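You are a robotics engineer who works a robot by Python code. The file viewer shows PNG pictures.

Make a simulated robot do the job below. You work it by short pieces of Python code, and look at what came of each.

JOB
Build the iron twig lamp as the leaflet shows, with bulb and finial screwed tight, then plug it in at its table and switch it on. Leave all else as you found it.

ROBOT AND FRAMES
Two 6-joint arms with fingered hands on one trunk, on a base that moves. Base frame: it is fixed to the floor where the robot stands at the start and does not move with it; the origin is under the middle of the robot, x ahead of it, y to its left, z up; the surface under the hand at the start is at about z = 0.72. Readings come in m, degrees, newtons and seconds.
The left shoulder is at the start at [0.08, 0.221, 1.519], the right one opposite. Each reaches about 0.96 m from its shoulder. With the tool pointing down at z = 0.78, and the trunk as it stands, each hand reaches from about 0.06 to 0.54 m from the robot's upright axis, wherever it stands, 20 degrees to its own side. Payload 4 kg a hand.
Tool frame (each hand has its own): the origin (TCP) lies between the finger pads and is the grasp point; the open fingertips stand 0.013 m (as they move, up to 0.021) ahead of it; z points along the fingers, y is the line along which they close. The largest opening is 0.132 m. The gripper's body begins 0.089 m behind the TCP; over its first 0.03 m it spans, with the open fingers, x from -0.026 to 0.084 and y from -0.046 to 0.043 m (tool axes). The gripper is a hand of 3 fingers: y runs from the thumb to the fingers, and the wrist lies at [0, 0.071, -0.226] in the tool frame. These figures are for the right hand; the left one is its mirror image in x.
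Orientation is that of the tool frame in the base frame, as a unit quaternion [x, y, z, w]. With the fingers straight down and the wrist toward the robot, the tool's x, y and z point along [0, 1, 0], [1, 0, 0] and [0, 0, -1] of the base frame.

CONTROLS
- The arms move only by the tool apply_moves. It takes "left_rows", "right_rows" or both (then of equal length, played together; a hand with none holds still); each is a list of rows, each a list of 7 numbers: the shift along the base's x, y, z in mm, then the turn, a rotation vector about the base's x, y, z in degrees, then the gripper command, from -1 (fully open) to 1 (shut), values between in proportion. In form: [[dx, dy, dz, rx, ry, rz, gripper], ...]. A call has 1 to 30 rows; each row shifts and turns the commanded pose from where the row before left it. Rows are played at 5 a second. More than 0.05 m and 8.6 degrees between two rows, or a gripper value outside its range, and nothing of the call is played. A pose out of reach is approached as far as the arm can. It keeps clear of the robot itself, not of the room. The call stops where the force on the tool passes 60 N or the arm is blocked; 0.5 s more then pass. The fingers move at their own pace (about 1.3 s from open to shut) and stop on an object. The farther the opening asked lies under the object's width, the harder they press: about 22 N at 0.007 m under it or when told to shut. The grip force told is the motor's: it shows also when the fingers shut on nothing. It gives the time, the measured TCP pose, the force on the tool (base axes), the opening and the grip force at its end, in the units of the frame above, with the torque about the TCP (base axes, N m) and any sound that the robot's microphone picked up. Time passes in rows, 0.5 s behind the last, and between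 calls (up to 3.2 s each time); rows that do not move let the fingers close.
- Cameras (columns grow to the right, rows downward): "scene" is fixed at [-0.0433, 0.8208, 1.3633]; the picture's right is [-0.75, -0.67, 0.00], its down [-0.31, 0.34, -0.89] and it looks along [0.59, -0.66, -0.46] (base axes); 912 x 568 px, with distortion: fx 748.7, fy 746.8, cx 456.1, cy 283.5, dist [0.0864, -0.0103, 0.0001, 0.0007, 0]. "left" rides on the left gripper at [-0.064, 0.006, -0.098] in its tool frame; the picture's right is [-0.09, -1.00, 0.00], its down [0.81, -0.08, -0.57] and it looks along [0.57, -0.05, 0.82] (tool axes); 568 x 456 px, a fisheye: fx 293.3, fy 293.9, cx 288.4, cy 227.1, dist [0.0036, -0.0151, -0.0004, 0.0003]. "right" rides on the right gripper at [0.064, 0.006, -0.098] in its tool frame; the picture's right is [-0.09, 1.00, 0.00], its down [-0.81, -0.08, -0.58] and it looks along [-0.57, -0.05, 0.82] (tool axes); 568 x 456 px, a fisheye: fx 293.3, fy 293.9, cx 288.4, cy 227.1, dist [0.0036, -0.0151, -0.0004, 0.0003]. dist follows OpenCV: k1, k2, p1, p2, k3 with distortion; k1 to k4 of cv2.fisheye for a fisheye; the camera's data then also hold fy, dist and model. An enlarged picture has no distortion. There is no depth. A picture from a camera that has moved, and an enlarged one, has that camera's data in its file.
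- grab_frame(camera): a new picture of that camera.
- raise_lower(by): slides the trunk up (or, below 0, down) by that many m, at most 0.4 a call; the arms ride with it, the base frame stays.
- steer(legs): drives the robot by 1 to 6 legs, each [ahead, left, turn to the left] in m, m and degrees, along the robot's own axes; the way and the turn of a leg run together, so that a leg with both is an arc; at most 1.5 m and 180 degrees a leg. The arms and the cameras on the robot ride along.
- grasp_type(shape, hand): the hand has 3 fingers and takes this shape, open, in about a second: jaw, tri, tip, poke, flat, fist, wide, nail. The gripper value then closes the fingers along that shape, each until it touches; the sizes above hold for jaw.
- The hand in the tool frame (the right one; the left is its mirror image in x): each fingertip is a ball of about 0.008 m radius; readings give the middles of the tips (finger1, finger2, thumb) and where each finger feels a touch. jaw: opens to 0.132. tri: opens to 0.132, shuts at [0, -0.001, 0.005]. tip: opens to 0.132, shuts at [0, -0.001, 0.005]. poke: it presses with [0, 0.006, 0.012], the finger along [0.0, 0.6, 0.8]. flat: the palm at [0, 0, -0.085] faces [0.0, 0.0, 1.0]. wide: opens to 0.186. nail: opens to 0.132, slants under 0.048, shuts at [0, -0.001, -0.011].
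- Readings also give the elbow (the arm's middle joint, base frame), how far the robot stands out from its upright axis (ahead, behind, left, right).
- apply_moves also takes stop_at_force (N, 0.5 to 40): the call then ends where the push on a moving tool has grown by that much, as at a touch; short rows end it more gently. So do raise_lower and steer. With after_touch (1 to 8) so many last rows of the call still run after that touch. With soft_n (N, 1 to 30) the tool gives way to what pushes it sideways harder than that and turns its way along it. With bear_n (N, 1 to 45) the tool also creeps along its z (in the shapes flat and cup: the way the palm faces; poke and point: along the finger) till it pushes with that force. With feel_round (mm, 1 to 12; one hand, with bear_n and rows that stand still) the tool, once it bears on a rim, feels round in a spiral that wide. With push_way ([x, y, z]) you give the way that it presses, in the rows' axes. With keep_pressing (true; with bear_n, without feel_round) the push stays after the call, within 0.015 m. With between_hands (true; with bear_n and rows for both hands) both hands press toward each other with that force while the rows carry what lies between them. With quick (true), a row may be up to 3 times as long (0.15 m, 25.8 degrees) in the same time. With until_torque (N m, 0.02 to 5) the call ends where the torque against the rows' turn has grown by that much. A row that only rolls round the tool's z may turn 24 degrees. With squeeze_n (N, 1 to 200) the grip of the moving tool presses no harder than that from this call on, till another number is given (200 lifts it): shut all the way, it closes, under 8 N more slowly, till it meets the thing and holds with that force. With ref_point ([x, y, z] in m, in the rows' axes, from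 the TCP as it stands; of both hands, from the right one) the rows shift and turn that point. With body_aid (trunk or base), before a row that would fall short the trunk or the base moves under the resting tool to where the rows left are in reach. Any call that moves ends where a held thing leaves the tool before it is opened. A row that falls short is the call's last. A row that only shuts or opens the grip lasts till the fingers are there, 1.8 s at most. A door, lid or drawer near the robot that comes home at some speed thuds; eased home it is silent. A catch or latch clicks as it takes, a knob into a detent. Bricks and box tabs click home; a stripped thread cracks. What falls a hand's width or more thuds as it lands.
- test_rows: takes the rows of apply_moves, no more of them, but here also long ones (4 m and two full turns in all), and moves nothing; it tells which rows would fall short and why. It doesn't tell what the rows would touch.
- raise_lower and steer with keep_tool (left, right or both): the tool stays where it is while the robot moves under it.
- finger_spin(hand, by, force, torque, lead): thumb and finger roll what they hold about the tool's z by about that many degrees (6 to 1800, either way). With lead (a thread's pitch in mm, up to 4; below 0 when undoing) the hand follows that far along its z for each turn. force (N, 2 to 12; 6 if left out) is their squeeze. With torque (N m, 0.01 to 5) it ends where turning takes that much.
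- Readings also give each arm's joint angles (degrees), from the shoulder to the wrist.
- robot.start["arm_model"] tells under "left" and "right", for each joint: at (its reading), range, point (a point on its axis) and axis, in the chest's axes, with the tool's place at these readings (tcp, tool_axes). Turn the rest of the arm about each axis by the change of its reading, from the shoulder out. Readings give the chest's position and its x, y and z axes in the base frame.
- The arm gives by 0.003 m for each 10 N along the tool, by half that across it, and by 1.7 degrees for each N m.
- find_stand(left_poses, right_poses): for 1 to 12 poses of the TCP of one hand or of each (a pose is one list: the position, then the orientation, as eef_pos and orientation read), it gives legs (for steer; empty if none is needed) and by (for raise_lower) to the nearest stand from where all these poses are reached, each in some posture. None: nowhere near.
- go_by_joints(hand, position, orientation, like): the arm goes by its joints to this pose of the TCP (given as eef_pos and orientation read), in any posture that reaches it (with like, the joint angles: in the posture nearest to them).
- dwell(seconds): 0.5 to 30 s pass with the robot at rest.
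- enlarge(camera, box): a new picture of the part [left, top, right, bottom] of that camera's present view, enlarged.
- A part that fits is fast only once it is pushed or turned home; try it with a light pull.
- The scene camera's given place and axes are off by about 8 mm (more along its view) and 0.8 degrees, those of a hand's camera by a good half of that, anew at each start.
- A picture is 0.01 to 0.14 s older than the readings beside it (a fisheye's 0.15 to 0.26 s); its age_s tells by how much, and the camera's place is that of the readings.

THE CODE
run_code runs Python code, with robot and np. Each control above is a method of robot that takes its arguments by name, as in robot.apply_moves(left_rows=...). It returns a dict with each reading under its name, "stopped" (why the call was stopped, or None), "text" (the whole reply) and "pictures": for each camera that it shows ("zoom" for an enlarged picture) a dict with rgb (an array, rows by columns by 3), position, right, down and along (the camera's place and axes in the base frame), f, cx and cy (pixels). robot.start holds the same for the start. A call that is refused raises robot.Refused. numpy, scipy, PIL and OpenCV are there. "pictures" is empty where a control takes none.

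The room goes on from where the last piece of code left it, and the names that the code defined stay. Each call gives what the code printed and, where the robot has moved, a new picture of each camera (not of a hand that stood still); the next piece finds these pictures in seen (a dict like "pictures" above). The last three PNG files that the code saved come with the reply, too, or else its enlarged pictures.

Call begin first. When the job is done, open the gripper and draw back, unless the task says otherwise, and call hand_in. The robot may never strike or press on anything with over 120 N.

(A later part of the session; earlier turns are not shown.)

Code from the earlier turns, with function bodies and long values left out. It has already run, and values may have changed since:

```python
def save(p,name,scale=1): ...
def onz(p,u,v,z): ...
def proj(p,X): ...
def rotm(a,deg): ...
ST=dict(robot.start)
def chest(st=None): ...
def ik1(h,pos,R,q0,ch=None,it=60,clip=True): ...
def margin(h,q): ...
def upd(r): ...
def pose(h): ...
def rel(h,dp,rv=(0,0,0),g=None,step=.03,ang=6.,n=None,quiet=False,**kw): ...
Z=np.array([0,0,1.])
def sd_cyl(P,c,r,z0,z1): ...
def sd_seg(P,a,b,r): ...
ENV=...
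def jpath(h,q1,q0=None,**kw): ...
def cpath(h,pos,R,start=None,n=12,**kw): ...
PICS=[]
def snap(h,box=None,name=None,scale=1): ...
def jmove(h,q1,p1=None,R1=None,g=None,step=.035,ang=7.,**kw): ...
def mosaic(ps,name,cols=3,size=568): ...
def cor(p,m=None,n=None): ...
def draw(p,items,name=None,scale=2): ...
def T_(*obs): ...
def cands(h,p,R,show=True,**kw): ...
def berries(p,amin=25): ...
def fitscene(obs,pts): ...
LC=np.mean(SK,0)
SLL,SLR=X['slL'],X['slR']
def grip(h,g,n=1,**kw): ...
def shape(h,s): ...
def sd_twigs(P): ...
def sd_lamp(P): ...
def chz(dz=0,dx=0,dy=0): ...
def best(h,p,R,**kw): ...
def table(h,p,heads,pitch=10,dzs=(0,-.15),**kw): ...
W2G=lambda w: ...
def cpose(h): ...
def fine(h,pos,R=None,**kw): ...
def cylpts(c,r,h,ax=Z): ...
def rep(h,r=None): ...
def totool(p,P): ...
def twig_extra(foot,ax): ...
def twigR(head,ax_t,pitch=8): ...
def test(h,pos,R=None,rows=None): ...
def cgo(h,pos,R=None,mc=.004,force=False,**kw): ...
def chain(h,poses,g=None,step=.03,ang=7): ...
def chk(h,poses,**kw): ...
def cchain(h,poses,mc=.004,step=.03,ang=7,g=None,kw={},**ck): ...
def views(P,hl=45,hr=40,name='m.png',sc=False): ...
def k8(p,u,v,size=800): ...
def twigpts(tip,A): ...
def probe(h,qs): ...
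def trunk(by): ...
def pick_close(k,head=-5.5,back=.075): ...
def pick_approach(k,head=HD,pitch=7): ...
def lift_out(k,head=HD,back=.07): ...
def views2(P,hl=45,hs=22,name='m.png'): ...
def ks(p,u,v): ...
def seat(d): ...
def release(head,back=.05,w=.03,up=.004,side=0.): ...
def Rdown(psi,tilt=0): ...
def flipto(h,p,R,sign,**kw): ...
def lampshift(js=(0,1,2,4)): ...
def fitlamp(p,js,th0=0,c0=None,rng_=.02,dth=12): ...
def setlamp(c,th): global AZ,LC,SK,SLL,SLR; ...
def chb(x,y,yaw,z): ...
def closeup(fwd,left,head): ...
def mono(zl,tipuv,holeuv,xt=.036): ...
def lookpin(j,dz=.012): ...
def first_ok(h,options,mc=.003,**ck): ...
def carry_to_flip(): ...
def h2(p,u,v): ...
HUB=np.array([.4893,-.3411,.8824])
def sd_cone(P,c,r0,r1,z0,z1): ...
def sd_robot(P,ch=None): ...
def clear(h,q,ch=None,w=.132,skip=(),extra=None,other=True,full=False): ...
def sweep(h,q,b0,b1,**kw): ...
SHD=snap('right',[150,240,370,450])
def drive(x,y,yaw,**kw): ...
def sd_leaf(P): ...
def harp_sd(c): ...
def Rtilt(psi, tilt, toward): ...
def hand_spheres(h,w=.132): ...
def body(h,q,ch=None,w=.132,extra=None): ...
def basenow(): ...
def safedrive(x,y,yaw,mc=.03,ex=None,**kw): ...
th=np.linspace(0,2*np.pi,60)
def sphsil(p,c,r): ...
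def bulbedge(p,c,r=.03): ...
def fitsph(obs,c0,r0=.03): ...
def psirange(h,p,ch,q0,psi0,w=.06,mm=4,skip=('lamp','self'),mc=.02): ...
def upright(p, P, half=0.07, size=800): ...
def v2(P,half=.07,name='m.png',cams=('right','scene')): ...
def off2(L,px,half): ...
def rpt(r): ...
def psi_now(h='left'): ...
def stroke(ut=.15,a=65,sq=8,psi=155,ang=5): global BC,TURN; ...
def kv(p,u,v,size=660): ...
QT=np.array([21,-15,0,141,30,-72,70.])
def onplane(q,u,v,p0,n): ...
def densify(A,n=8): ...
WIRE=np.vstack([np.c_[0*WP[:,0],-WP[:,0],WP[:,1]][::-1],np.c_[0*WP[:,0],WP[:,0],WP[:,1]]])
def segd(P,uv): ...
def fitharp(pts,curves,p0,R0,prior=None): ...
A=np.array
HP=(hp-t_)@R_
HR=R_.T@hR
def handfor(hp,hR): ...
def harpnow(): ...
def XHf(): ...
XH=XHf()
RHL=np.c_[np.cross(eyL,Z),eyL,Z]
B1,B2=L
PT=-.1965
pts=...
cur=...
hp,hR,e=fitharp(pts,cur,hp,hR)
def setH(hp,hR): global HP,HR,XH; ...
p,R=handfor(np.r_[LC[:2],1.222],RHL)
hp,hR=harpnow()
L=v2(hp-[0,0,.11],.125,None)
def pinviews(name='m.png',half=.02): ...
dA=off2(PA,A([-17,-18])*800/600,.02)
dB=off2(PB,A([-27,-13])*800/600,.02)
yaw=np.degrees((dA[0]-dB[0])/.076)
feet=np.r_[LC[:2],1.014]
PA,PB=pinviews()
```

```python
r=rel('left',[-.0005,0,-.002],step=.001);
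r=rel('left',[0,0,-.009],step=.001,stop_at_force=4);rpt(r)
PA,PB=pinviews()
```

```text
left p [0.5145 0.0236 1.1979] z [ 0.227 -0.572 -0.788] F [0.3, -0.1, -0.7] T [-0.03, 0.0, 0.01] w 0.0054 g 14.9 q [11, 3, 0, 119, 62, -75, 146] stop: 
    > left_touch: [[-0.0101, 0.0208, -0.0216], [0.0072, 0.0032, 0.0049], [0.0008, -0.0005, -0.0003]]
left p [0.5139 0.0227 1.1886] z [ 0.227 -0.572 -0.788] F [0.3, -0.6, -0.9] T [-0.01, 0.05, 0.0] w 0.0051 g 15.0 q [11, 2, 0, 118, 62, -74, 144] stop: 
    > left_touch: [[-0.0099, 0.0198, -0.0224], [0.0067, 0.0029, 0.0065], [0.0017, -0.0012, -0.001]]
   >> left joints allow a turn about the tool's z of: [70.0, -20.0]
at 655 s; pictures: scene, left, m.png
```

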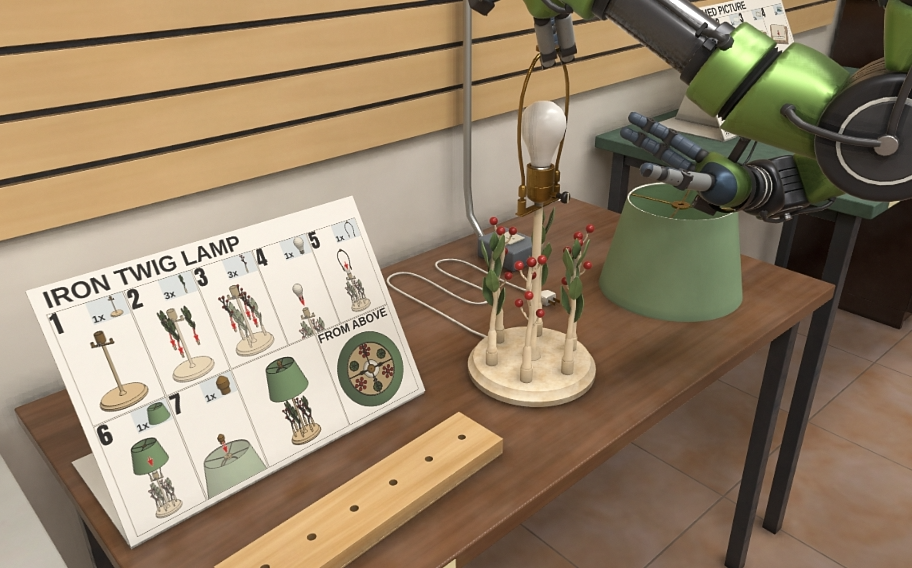

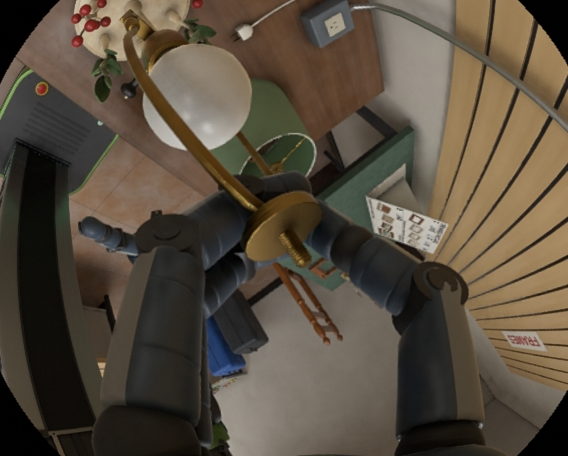

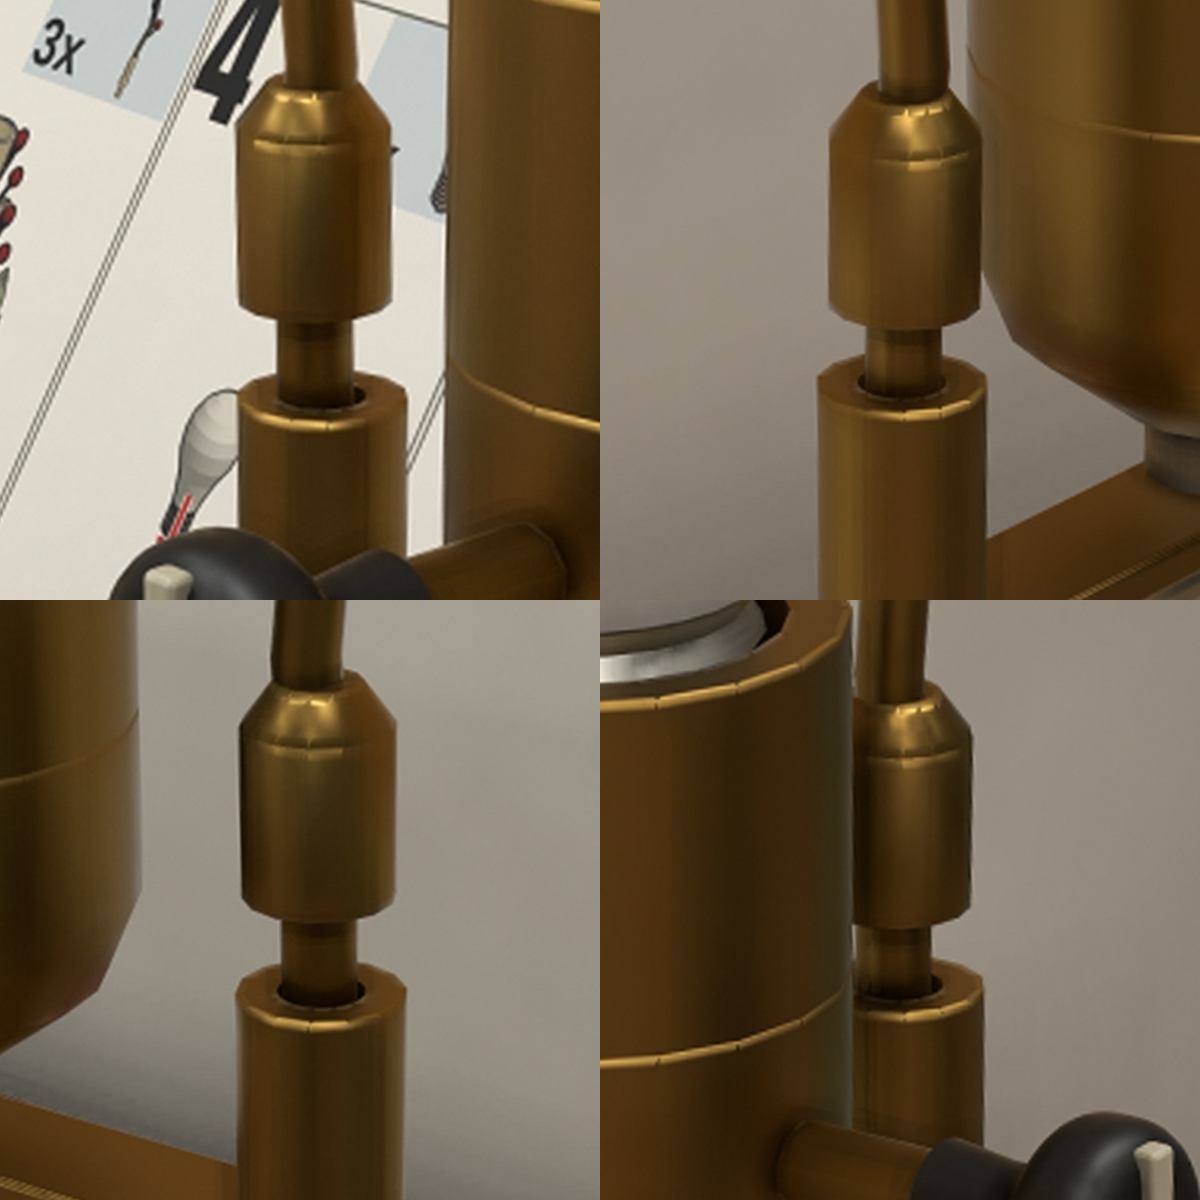

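```python
r=rel('left',[0,0,-.008],step=.001,stop_at_force=8);rpt(r)
PA,PB=pinviews()
```

```text
left p [0.5144 0.0226 1.1814] z [ 0.227 -0.572 -0.788] F [3.1, -0.6, 3.1] T [-0.03, 0.01, -0.05] w 0.0052 g 14.4 q [11, 2, 0, 118, 63, -74, 143] stop: 
    > left_touch: [[-0.01, 0.02, -0.0222], [0.007, 0.0024, 0.0061], [0.0004, -0.0013, 0.0]]
    > heard: snap
   >> left joints allow a turn about the tool's z of: [70.0, -20.0]
   >> heard: snap
at 657 s; pictures: scene, left, m.png
```

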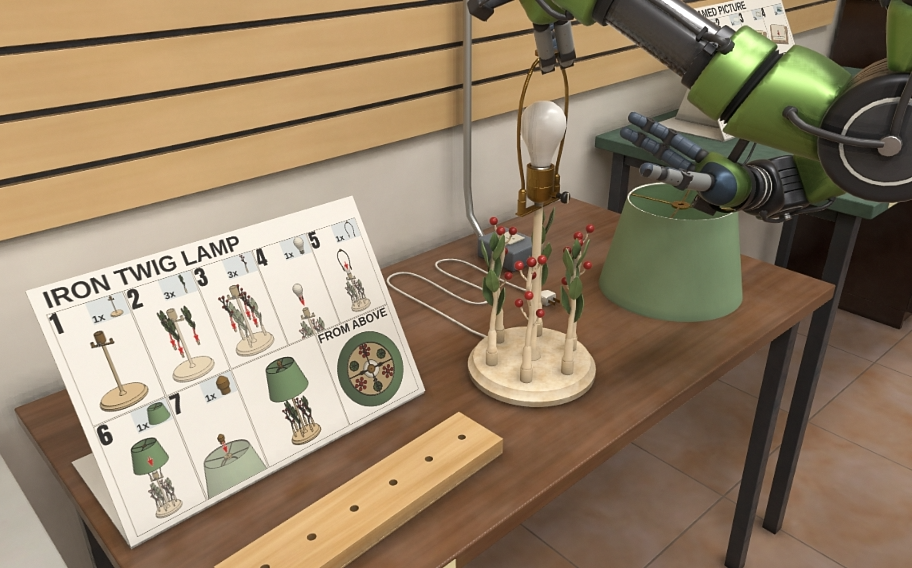

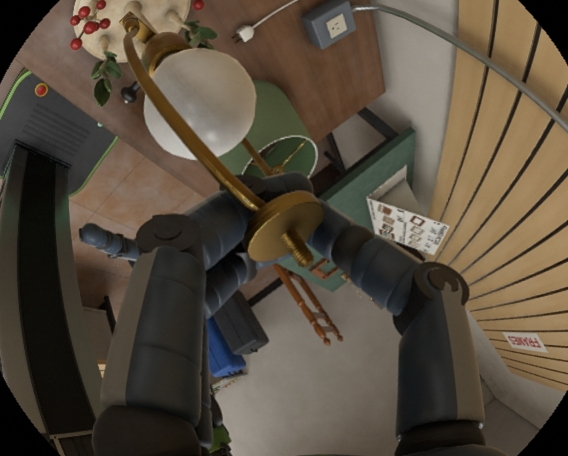

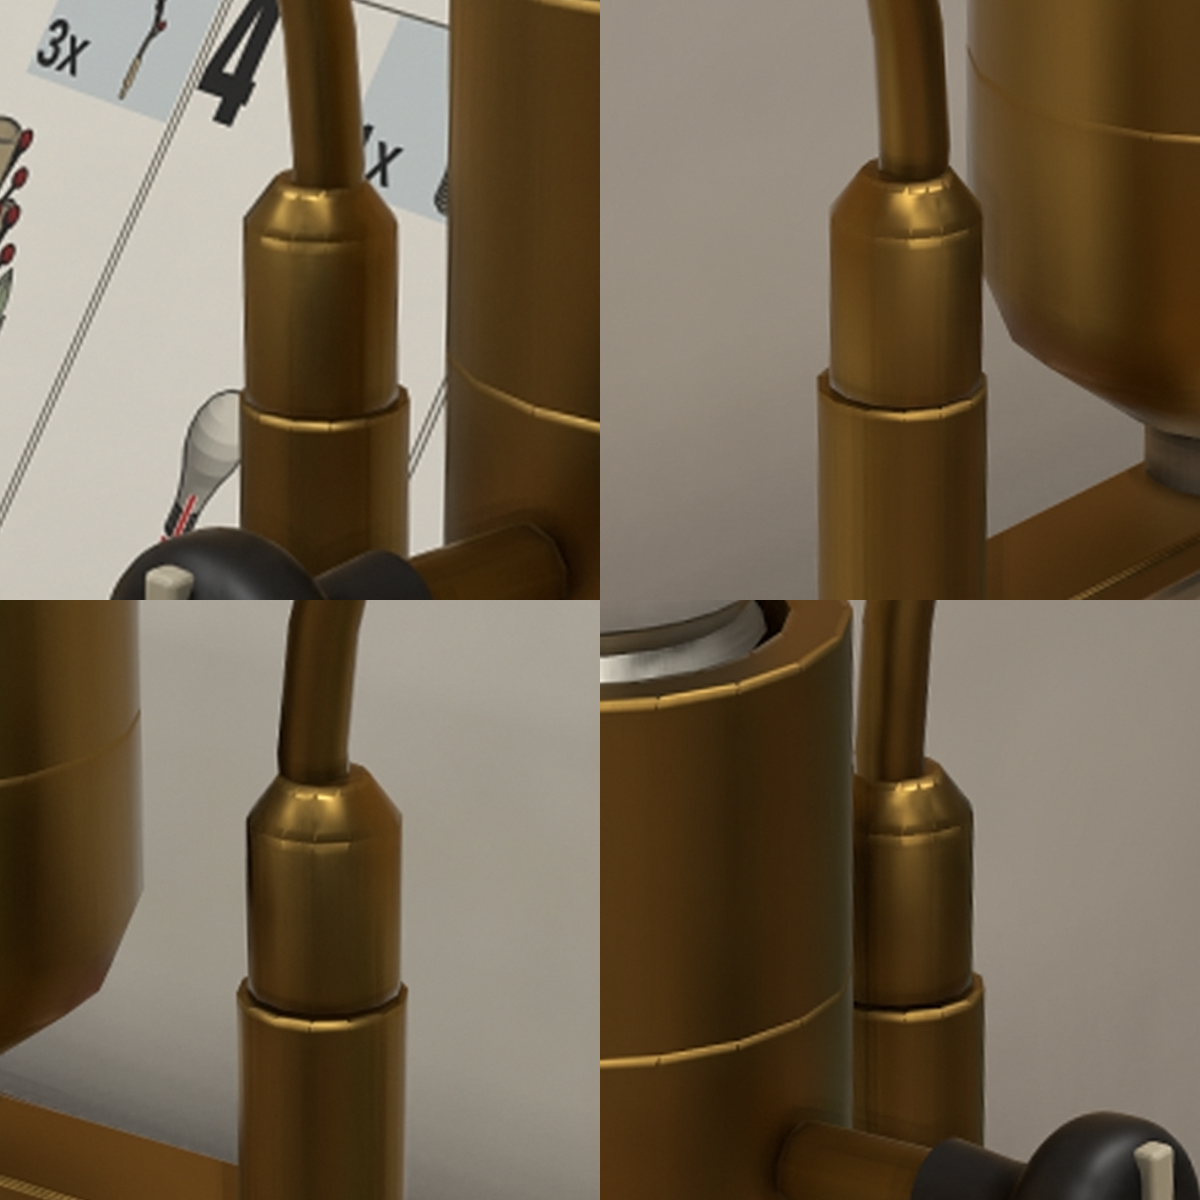

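```python
r=rel('left',[.001,0,.004],step=.0007,stop_at_force=6);rpt(r)
PA,PB=pinviews('a.png')
F=ST['left_contact_force']
rel('left',[0,0,max(-.002,F[2]*.0003)],step=.001)
grip('left',W2G(.09),3);rep('left')
HT=np.r_[LC[:2],1.0077+.182]
def sd_wire(P,hp,hR):
    W=(WIRE[::4])@hR.T+hp
    return np.min([sd_seg(P,a,b,.003) for a,b in zip(W,W[1:])]+[sd_cyl(P,hp,.015,hp[2]-.005,hp[2]),sd_cyl(P,hp,.003,hp[2],hp[2]+.015)],0)
ENV['harp']=lambda P:sd_wire(P,HT,RHL)
p,R=pose('left');print(cpath('left',p-R[:,2]*.07,R,w=.09))
```

```text
left p [0.5156 0.0221 1.1825] z [ 0.223 -0.573 -0.788] F [1.9, 0.1, -3.9] T [-0.06, -0.02, -0.04] w 0.0052 g 15.2 q [11, 2, 0, 118, 63, -74, 144] stop: 
    > left_touch: [[-0.01, 0.0202, -0.0209], [0.0071, 0.0014, 0.0065], [0.0001, -0.0004, -0.0005]]
   >> left joints allow a turn about the tool's z of: [70.0, -20.0]
left p [0.5157 0.0219 1.1825] z [ 0.229 -0.571 -0.788] F [3.0, 1.5, -2.8] T [-0.07, -0.01, -0.07] w 0.0051 g 14.6 q [10, 2, 0, 118, 62, -74, 143] stop: 
    > left_touch: [[-0.0103, 0.0201, -0.0206], [0.0071, 0.0022, 0.0083], [0.0014, -0.0013, 0.0007]]
left p [0.5147 0.0211 1.183 ] z [ 0.228 -0.568 -0.791] F [0.2, -0.2, 0.8] T [0.01, 0.01, -0.03] w 0.0891 g 0.1 q [10, 2, 0, 118, 62, -74, 143] stop: 
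{'ok': True, 'clear': (0.02, 'harp'), 'margin': np.float64(22.4), 'jump': 1, 'q': array([ 16.8,   5.2,   0. , 123.3,  64.5, -82.7, 149.6])}
at 661 s; pictures: scene, left, a.png
```

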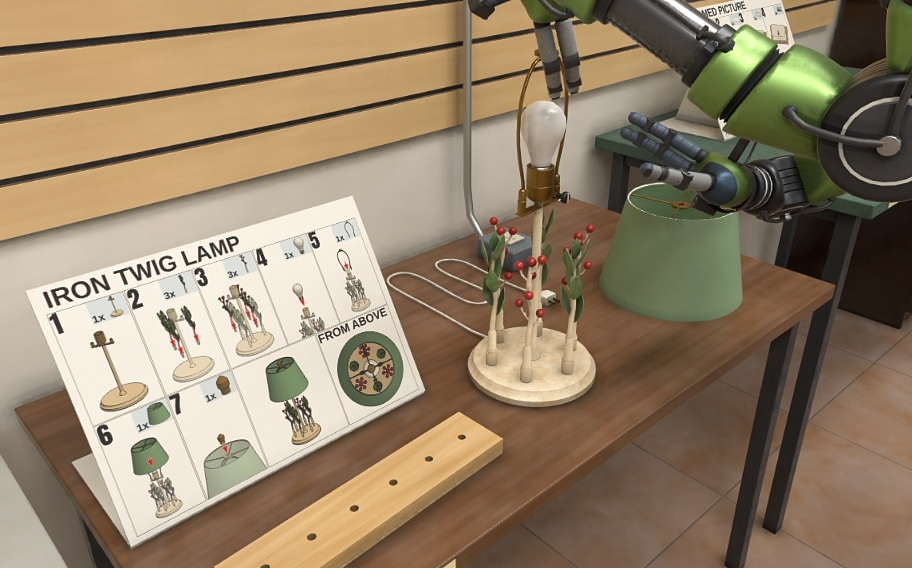

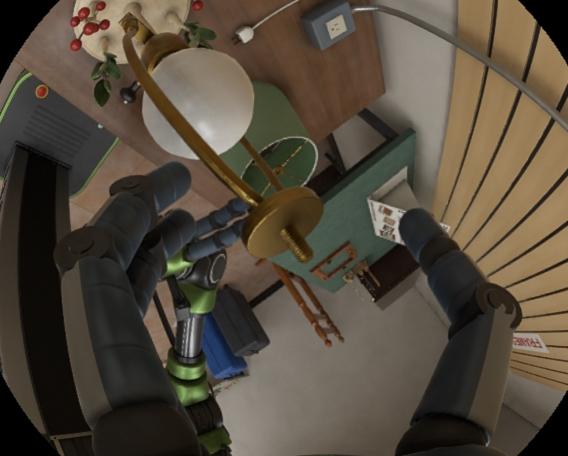

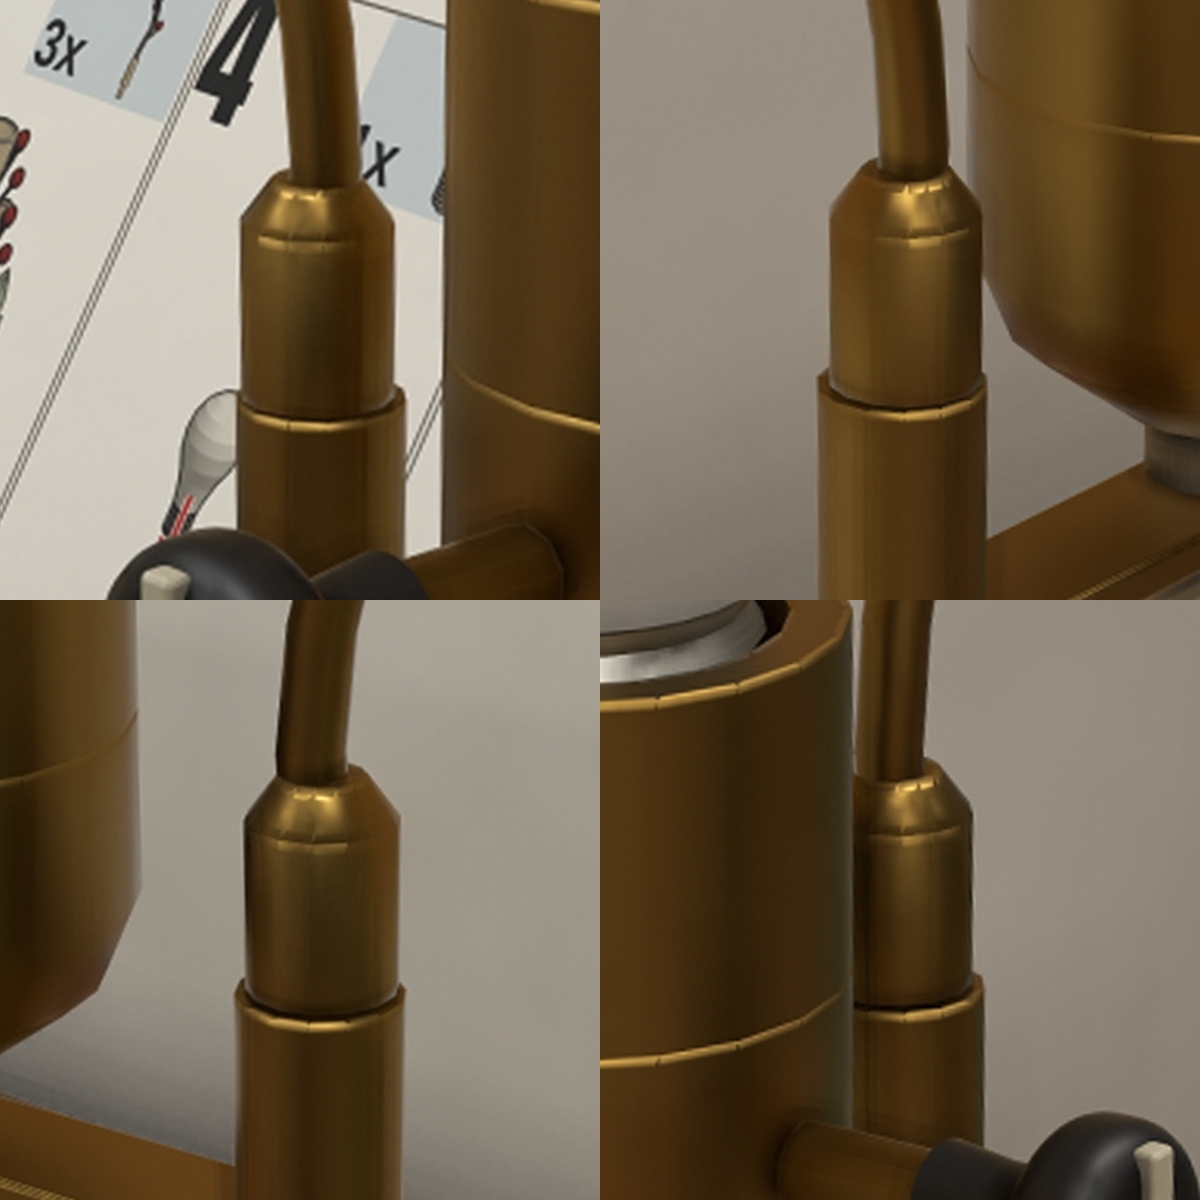

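```python
p,R=pose('left');cgo('left',p-R[:,2]*.08,R,step=.012,stop_at_force=4)
p,R=pose('left');cgo('left',p+[0,.06,.0],R,step=.02)
S1,S2=v2(HT+[0,0,.004],.03)
print(SHD['position'],SHD['along']);save(SHD,'a.png',1.5)
```

```text
check {'ok': True, 'clear': (0.02, 'harp'), 'margin': np.float64(21.5), 'jump': 1, 'q': array([ 17.8,   5.9,   0. , 124. ,  65. , -84. , 150.5])}
left p [0.4969 0.0675 1.2457] z [ 0.231 -0.568 -0.79 ] F [0.8, 0.5, -0.4] T [0.01, -0.01, -0.01] w 0.0891 g 0.0 q [18, 6, 0, 125, 65, -84, 151] stop: 
  check {'ok': True, 'clear': (0.055, 'harp'), 'margin': np.float64(22.0), 'jump': 1, 'q': array([ 26.4,   8.9,   0. , 119.9,  70.7, -89.6, 146.9])}
left p [0.4973 0.1282 1.2454] z [ 0.228 -0.569 -0.79 ] F [-0.6, 0.0, 0.4] T [0.02, -0.01, -0.01] w 0.0892 g 0.0 q [27, 9, 0, 121, 71, -90, 147] stop: 
[ 0.4656 -0.3104  1.1762] [ 0.3563 -0.3352 -0.8721]
at 666 s; pictures: scene, left, m.png, a.png
```

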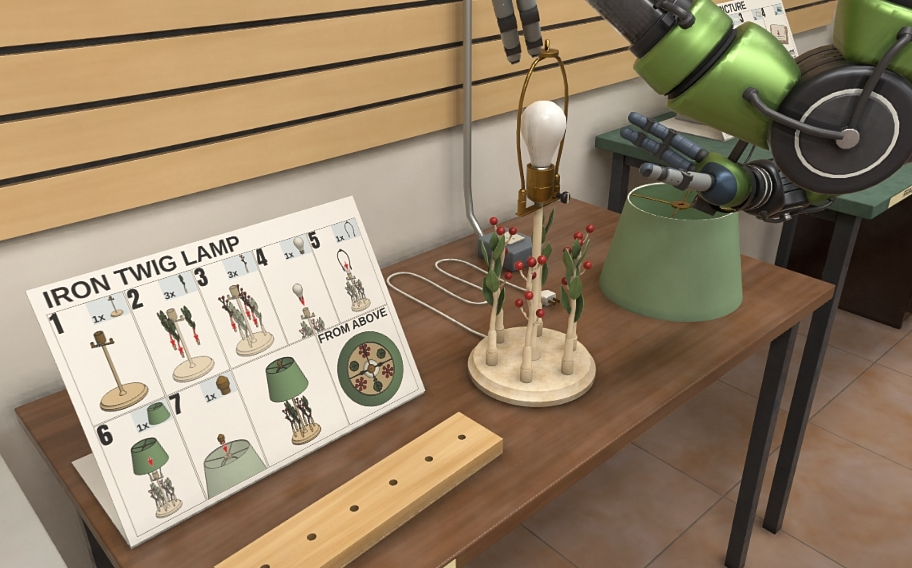

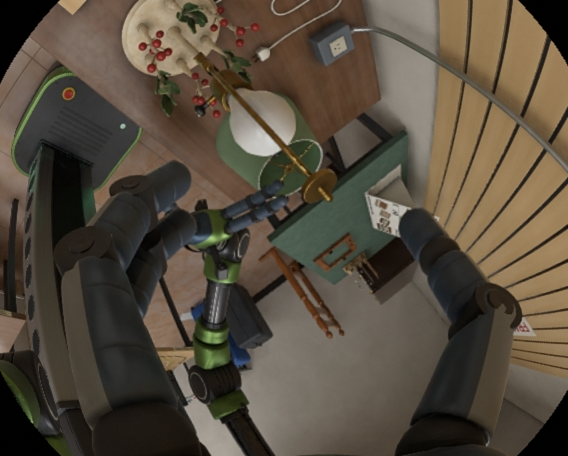

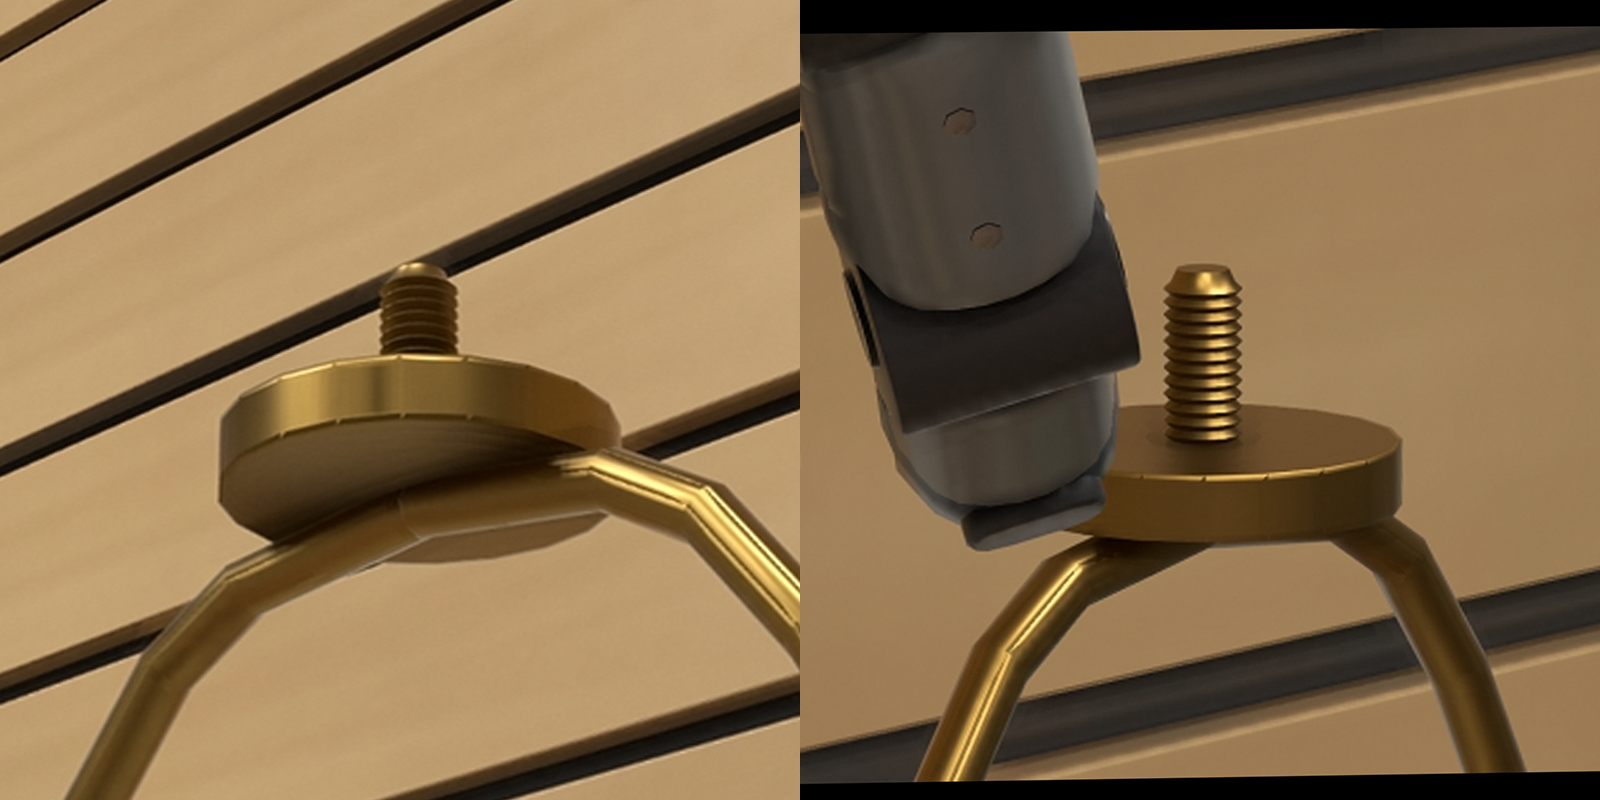

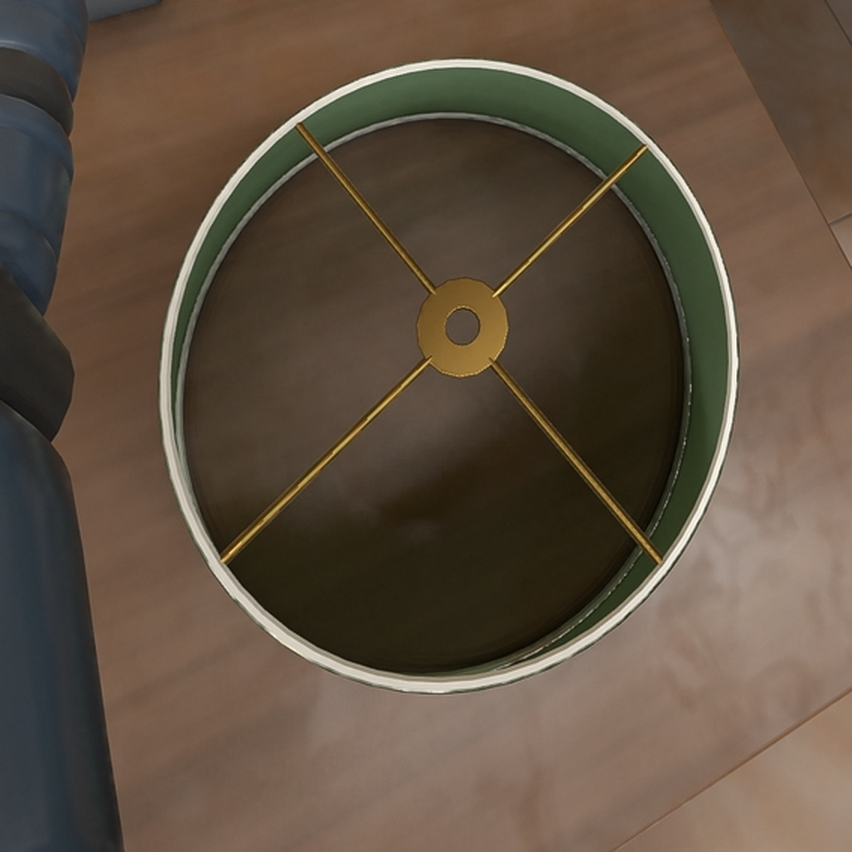

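```python
STUD=T_(kv(S1,419,266,800),kv(S2,403,268,800));print(STUD,T_(kv(S1,420,428,800),kv(S2,403,438,800)))
q=cor(SHD)
sp=[onz(q,*kv(SHD,u,v,852)[1:],.883) for u,v in[(298,124),(646,149),(661,562),(223,562)]]
print([np.degrees(np.arctan2(*(s-HUB)[[1,0]])).round(1) for s in sp],[np.linalg.norm((s-HUB)[:2]).round(4) for s in sp])
print(onz(q,*kv(SHD,462,326,852)[1:],.8824),[np.linalg.norm(onz(q,*kv(SHD,u,v,852)[1:],.8824)-HUB).round(4) for u,v in[(444,326),(480,326),(417,326),(508,326)]])
def rimpose(h,hub,az,beta,alpha,depth=.016):
    # az: azimuth of the grip; beta: lean outward; alpha: lean along the rim toward the robot
    s=1 if h=='left' else -1
    e=np.array([np.cos(np.radians(az)),np.sin(np.radians(az)),0]);t=s*np.cross(Z,e)
    R=rotm(np.cross(Z,t),alpha)@rotm(np.cross(Z,e),beta)@Rdown(az)
    c=np.array(hub)+e*(.0875+depth*.205)+Z*(.003-depth)
    return c-R[:,2]*.004,R
q0=np.array([5,20,0,110,40,-95,140.])
for bx in(-.03,-.1,-.16):
  for az in(100,115,130):
    for beta,alpha in[(0,30),(0,45),(10,30),(10,45),(15,20)]:
        p,R=rimpose('left',np.r_[LC[:2],1.385],az,beta,alpha);q,ok=ik1('left',p,R,q0,chb(bx,LC[1],0,1.585))
        if ok and margin('left',q)>0:print(bx,az,beta,alpha,q.round(),round(margin('left',q)))
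```

```text
(array([0.5143, 0.038 , 1.2039]), [0.5, 0.5]) (array([0.5144, 0.038 , 1.1908]), [0.3, 0.3])
[np.float64(15.0), np.float64(-74.6), np.float64(-164.1), np.float64(105.3)] [np.float64(0.0889), np.float64(0.0881), np.float64(0.0878), np.float64(0.0877)]
[ 0.4899 -0.3409  0.8824] [np.float64(0.0063), np.float64(0.0053), np.float64(0.0149), np.float64(0.0144)]
-0.03 100 0 45 [ -18.   14.    0.  143.   19. -102.  114.] 4
-0.03 100 10 30 [  -7.   22.    0.  137.   42. -109.  126.] 6
-0.03 100 10 45 [-10.  12.   0. 144.  35. -98. 112.] 3
-0.03 100 15 20 [  -3.   25.    0.  132.   54. -111.  134.] 4
-0.03 115 0 30 [ -22.   23.    0.  139.   10. -114.  134.] 1
-0.03 115 0 45 [ -29.   14.    0.  144.   -4. -101.  125.] 3
-0.03 115 10 30 [ -16.   19.    0.  143.   22. -107.  135.] 4
-0.03 115 15 20 [  -9.   21.    0.  140.   37. -108.  143.] 7
-0.03 130 0 30 [ -32.   23.    0.  138.  -10. -114.  142.] 1
-0.03 130 0 45 [ -40.   16.    0.  140.  -25. -102.  135.] 7
-0.03 130 10 30 [ -28.   18.    0.  144.   -0. -107.  143.] 3
-0.03 130 10 45 [-36.  11.   0. 146. -15. -95. 134.] 1
-0.03 130 15 20 [ -20.   19.    0.  144.   15. -107.  151.] 3
-0.1 100 0 30 [ -12.   30.    0.  124.   29. -109.  121.] 6
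-0.1 100 0 45 [-14.  21.   0. 131.  21. -97. 111.] 16
-0.1 100 10 30 [  -6.   28.    0.  124.   42. -105.  121.] 10
-0.1 100 10 45 [ -8.  19.   0. 132.  36. -94. 109.] 15
-0.1 100 15 20 [  -2.   31.    0.  118.   52. -106.  128.] 9
-0.1 115 0 30 [ -18.   28.    0.  127.   12. -108.  131.] 7
-0.1 115 0 45 [-24.  20.   0. 133.   1. -96. 122.] 14
-0.1 115 10 30 [ -13.   25.    0.  131.   24. -102.  131.] 13
-0.1 115 10 45 [-18.  16.   0. 136.  15. -91. 120.] 11
-0.1 115 15 20 [  -8.   27.    0.  127.   37. -103.  138.] 12
-0.1 130 0 30 [ -26.   28.    0.  127.   -5. -108.  141.] 7
-0.1 130 0 45 [-33.  22.   0. 130. -19. -96. 134.] 17
-0.1 130 10 30 [ -22.   24.    0.  133.    4. -101.  141.] 14
-0.1 130 10 45 [-29.  17.   0. 135.  -9. -90. 132.] 12
-0.1 130 15 20 [ -16.   25.    0.  132.   18. -101.  148.] 14
-0.16 100 0 30 [ -10.   35.    0.  112.   29. -104.  118.] 11
-0.16 100 0 45 [-12.  27.   0. 120.  23. -93. 108.] 22
-0.16 100 10 30 [  -5.   33.    0.  112.   42. -100.  117.] 15
-0.16 100 10 45 [ -7.  25.   0. 120.  37. -90. 105.] 25
-0.16 100 15 20 [  -2.   37.    0.  106.   51. -102.  123.] 13
-0.16 115 0 30 [ -16.   33.    0.  116.   14. -102.  129.] 13
-0.16 115 0 45 [-20.  26.   0. 122.   4. -91. 120.] 24
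-0.16 115 10 30 [-11.  30.   0. 120.  25. -97. 128.] 18
-0.16 115 10 45 [-15.  22.   0. 126.  17. -86. 118.] 21
-0.16 115 15 20 [ -7.  33.   0. 115.  37. -98. 134.] 17
-0.16 130 0 30 [ -23.   33.    0.  117.   -3. -102.  140.] 13
-0.16 130 0 45 [-28.  27.   0. 120. -15. -91. 133.] 24
-0.16 130 10 30 [-19.  29.   0. 122.   7. -95. 139.] 20
-0.16 130 10 45 [-25.  22.   0. 126.  -5. -85. 130.] 21
-0.16 130 15 20 [-14.  30.   0. 121.  19. -96. 145.] 19
at 666 s; pictures: none, as the robot has not moved
```

```python
HT=np.array([.5142,.0385,1.1905]);LC2=HT[:2]
GL=dict(az=122,beta=6,alpha=32,depth=.02);GRr=dict(az=256,beta=4,alpha=32,depth=.02)
qL=np.array([-12,28,0,122,20,-98,130.]);qR=qL.copy()
def both(hub,ch,show=True,skip=('shade',),w=.04):
    o={}
    for h,G in(('left',GL),('right',GRr)):
        p,R=rimpose(h,hub,**G);q,ok=ik1(h,p,R,qL,ch);o[h]=q
        if show:print('  ',h,ok,q.round(),round(margin(h,q)),clear(h,q,ch=ch,w=w,skip=skip,other=False,full=True))
    return o
for name,hub,ch in[('top',np.r_[LC2,1.395],chb(-.13,LC2[1],0,1.585)),('pick1.25',HUB,chb(-.155,HUB[1],0,1.25)),('pick1.35',HUB,chb(-.155,HUB[1],0,1.35)),('pre',HUB+[0,0,.06],chb(-.155,HUB[1],0,1.35)),('seat',np.r_[LC2,1.192],chb(-.13,LC2[1],0,1.5))]:
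    print(name);both(hub,ch)
fp=densify(np.array([[.07,-.62,0],[-.47,-.62,0],[-.47,.32,0],[.07,.32,0],[.07,-.62,0]]),25)
c=[p for p in PICS if p['cam']=='left' and p.get('model')=='fisheye']
print(len(c))
sc=[(float(np.mean([(0<u<568 and 0<v<456) for u,v in proj(p,fp)]*(((fp-p['position'])@np.array(p['along']))>0))),p['id']) for p in PICS if p.get('model')=='fisheye']
sc.sort(reverse=True);print(sc[:12])
mosaic([draw(PICS[i],[(PICS[i],fp,(255,0,0))]) for _,i in[sc[0],sc[4],sc[9]]],'m.png',3,660)
```

```text
top
   left True [ -19.   28.    0.  126.   10. -101.  134.] 14 {}
   right True [ -11.   31.    0.  121.   29. -104.  121.] 11 {}
pick1.25
   left True [-19.   8.   0. 117.  10. -72. 129.] 30 {}
   right True [-11.  12.   0. 113.  29. -80. 108.] 34 {}
pick1.35
   left True [-19.   3.   0. 106.  12. -56. 125.] 41 {}
   right True [-11.   7.   0. 102.  31. -66. 100.] 45 {}
pre
   left True [-19.   5.   0. 113.  11. -66. 127.] 34 {}
   right True [-11.   9.   0. 109.  29. -74. 105.] 38 {}
seat
   left True [-19.  14.   0. 122.  10. -82. 130.] 25 {'lbulb': 0.062, 'harp': 0.029}
   right True [-11.  17.   0. 117.  28. -88. 113.] 27 {'lbulb': 0.063, 'harp': 0.021}
91
[(1.0, 263), (1.0, 261), (1.0, 259), (1.0, 257), (1.0, 256), (1.0, 254), (1.0, 253), (1.0, 252), (1.0, 250), (1.0, 239), (1.0, 235), (1.0, 231)]
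at 666 s; pictures: m.png
```

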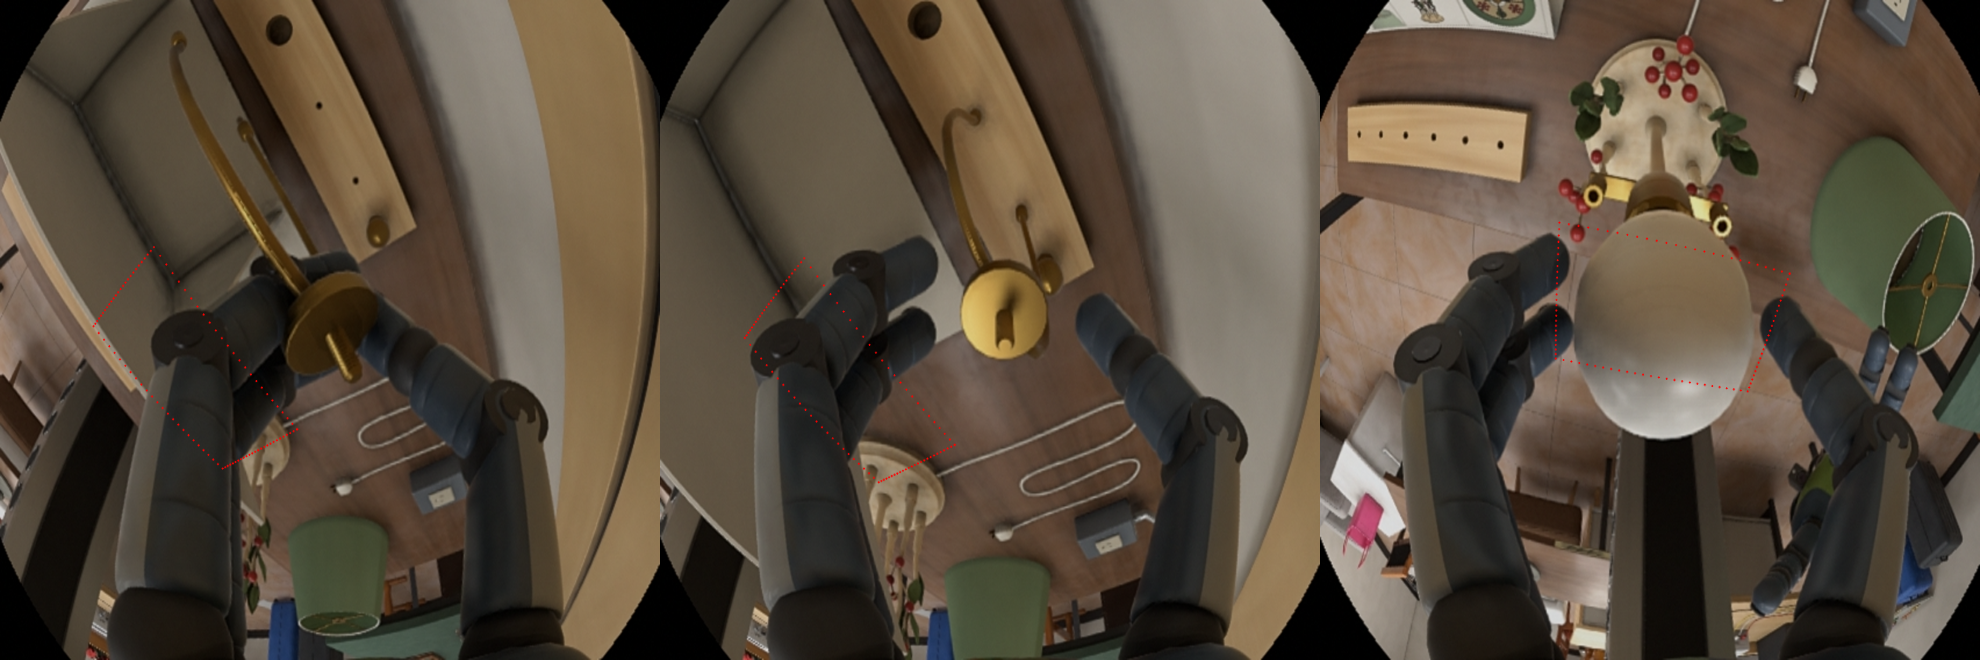

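```python
print(jpath('right',QT));jmove('right',QT)
p,R=pose('left');cgo('left',p+[0,.02,.06],R,step=.03)
safedrive(-.155,-.341,0)
QC=both(np.r_[HUB[:2],1.33],chest(),w=.05)
for h in QC:print(h,jpath(h,QC[h]))
```

```text
(0.062, 'harp')
right p [ 0.4742 -0.4589  1.2466] z [ 0.757 -0.486 -0.438] F [-0.3, 0.2, -0.4] T [0.01, 0.05, 0.05] w 0.1319 g 0.0 q [22, -16, 0, 142, 31, -72, 69] stop: 
  check {'ok': True, 'clear': (0.085, 'harp'), 'margin': np.float64(16.7), 'jump': 1, 'q': array([ 29. ,  16.1,   0. , 122.1,  72.9, -94.5, 155.3])}
left p [0.4964 0.1465 1.306 ] z [ 0.231 -0.568 -0.79 ] F [0.7, 0.8, 0.3] T [0.06, 0.02, 0.0] w 0.0892 g 0.1 q [29, 16, 0, 123, 73, -95, 156] stop: 
left (0.117, 'harp')
right (0.21, 'table2')
drive None [-0.157, -0.3448, -0.0] [-0.1518, -0.3415, 1.5621]
   left True [-19.  22.   0. 126.  10. -95. 133.] 20 {}
   right True [-11.  25.   0. 121.  29. -99. 119.] 16 {}
left (0.18, 'harp')
right (0.18, 'table2')
at 675 s; pictures: scene, right, left
```

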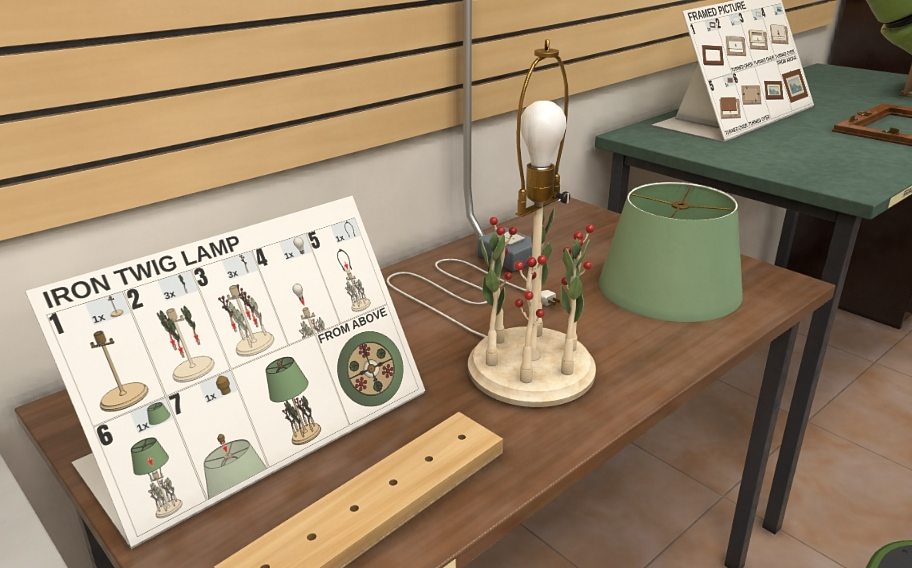

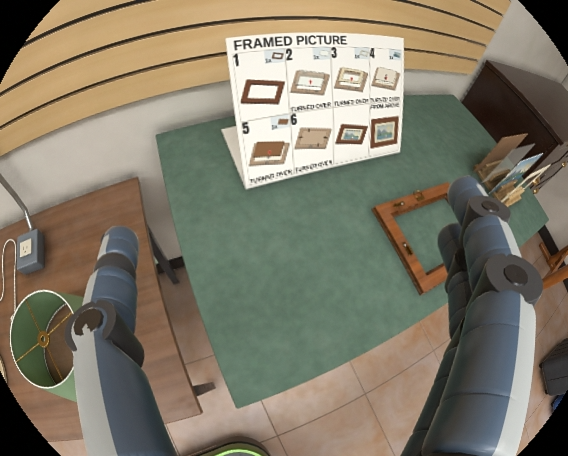

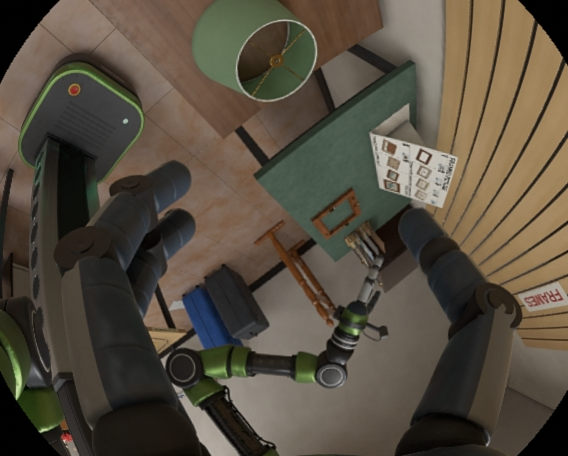

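```python
shape('right','tip')
for h,G in(('left',GL),('right',GRr)):
    p,R=rimpose(h,np.r_[HUB[:2],1.33],**G);jmove(h,QC[h],p,R,g=W2G(.05))
for h in QC:print(h,clear(h,ST[h+'_joint angles'],ch=chz(-.21),w=.05,full=True))
r=upd(robot.raise_lower(by=-.21));print(ST['chest position'],r['stopped'])
for h,G in(('left',GL),('right',GRr)):
    p,R=rimpose(h,HUB+[0,0,.075],**G);cgo(h,p,R,step=.025)
def rimpts(hub):return np.vstack([hub+[0,0,.003]+np.c_[.088*np.cos(th),.088*np.sin(th),0*th],hub+np.c_[.0145*np.cos(th),.0145*np.sin(th),0*th][::4]])
a=snap('left');b=snap('right')
mosaic([draw(x,[(cor(x),rimpts(HUB),(255,0,0))]) for x in(a,b)],'m.png',2,900)
```

```text
left p [ 0.4393 -0.2639  1.3169] z [ 0.5    0.196 -0.844] F [0.3, -0.5, -0.7] T [0.03, -0.02, 0.0] w 0.051 g 0.0 q [-19, 22, 0, 127, 10, -96, 133] stop: 
right p [ 0.4652 -0.4259  1.3168] z [ 0.526 -0.058 -0.849] F [0.6, 0.7, 0.1] T [0.03, -0.03, -0.02] w 0.0486 g 0.2 q [-11, 25, 0, 122, 28, -100, 120] stop: 
left {'arm': 0.026}
right {'arm': 0.026}
[-0.1508, -0.344, 1.3534] None
  check {'ok': True, 'clear': (0.029, 'arm'), 'margin': np.float64(21.2), 'jump': 3, 'q': array([-18.4,   5.7,   0. , 115.2,  10.9, -68.1, 127.5])}
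left p [ 0.4361 -0.2654  0.9436] z [ 0.503  0.185 -0.844] F [-1.0, 0.5, -0.4] T [0.01, -0.02, -0.01] w 0.051 g 0.0 q [-19, 5, 0, 116, 11, -68, 128] stop: 
  check {'ok': True, 'clear': (0.026, 'arm'), 'margin': np.float64(17.9), 'jump': 2, 'q': array([-11. ,   9.9,   0. , 110.4,  28.8, -75.9, 106.4])}
right p [ 0.4667 -0.4266  0.943 ] z [ 0.53  -0.062 -0.846] F [0.6, 0.0, -0.1] T [-0.02, 0.03, 0.03] w 0.0486 g 0.1 q [-11, 9, 0, 111, 28, -76, 107] stop:
at 689 s; pictures: scene, right, left, m.png
```

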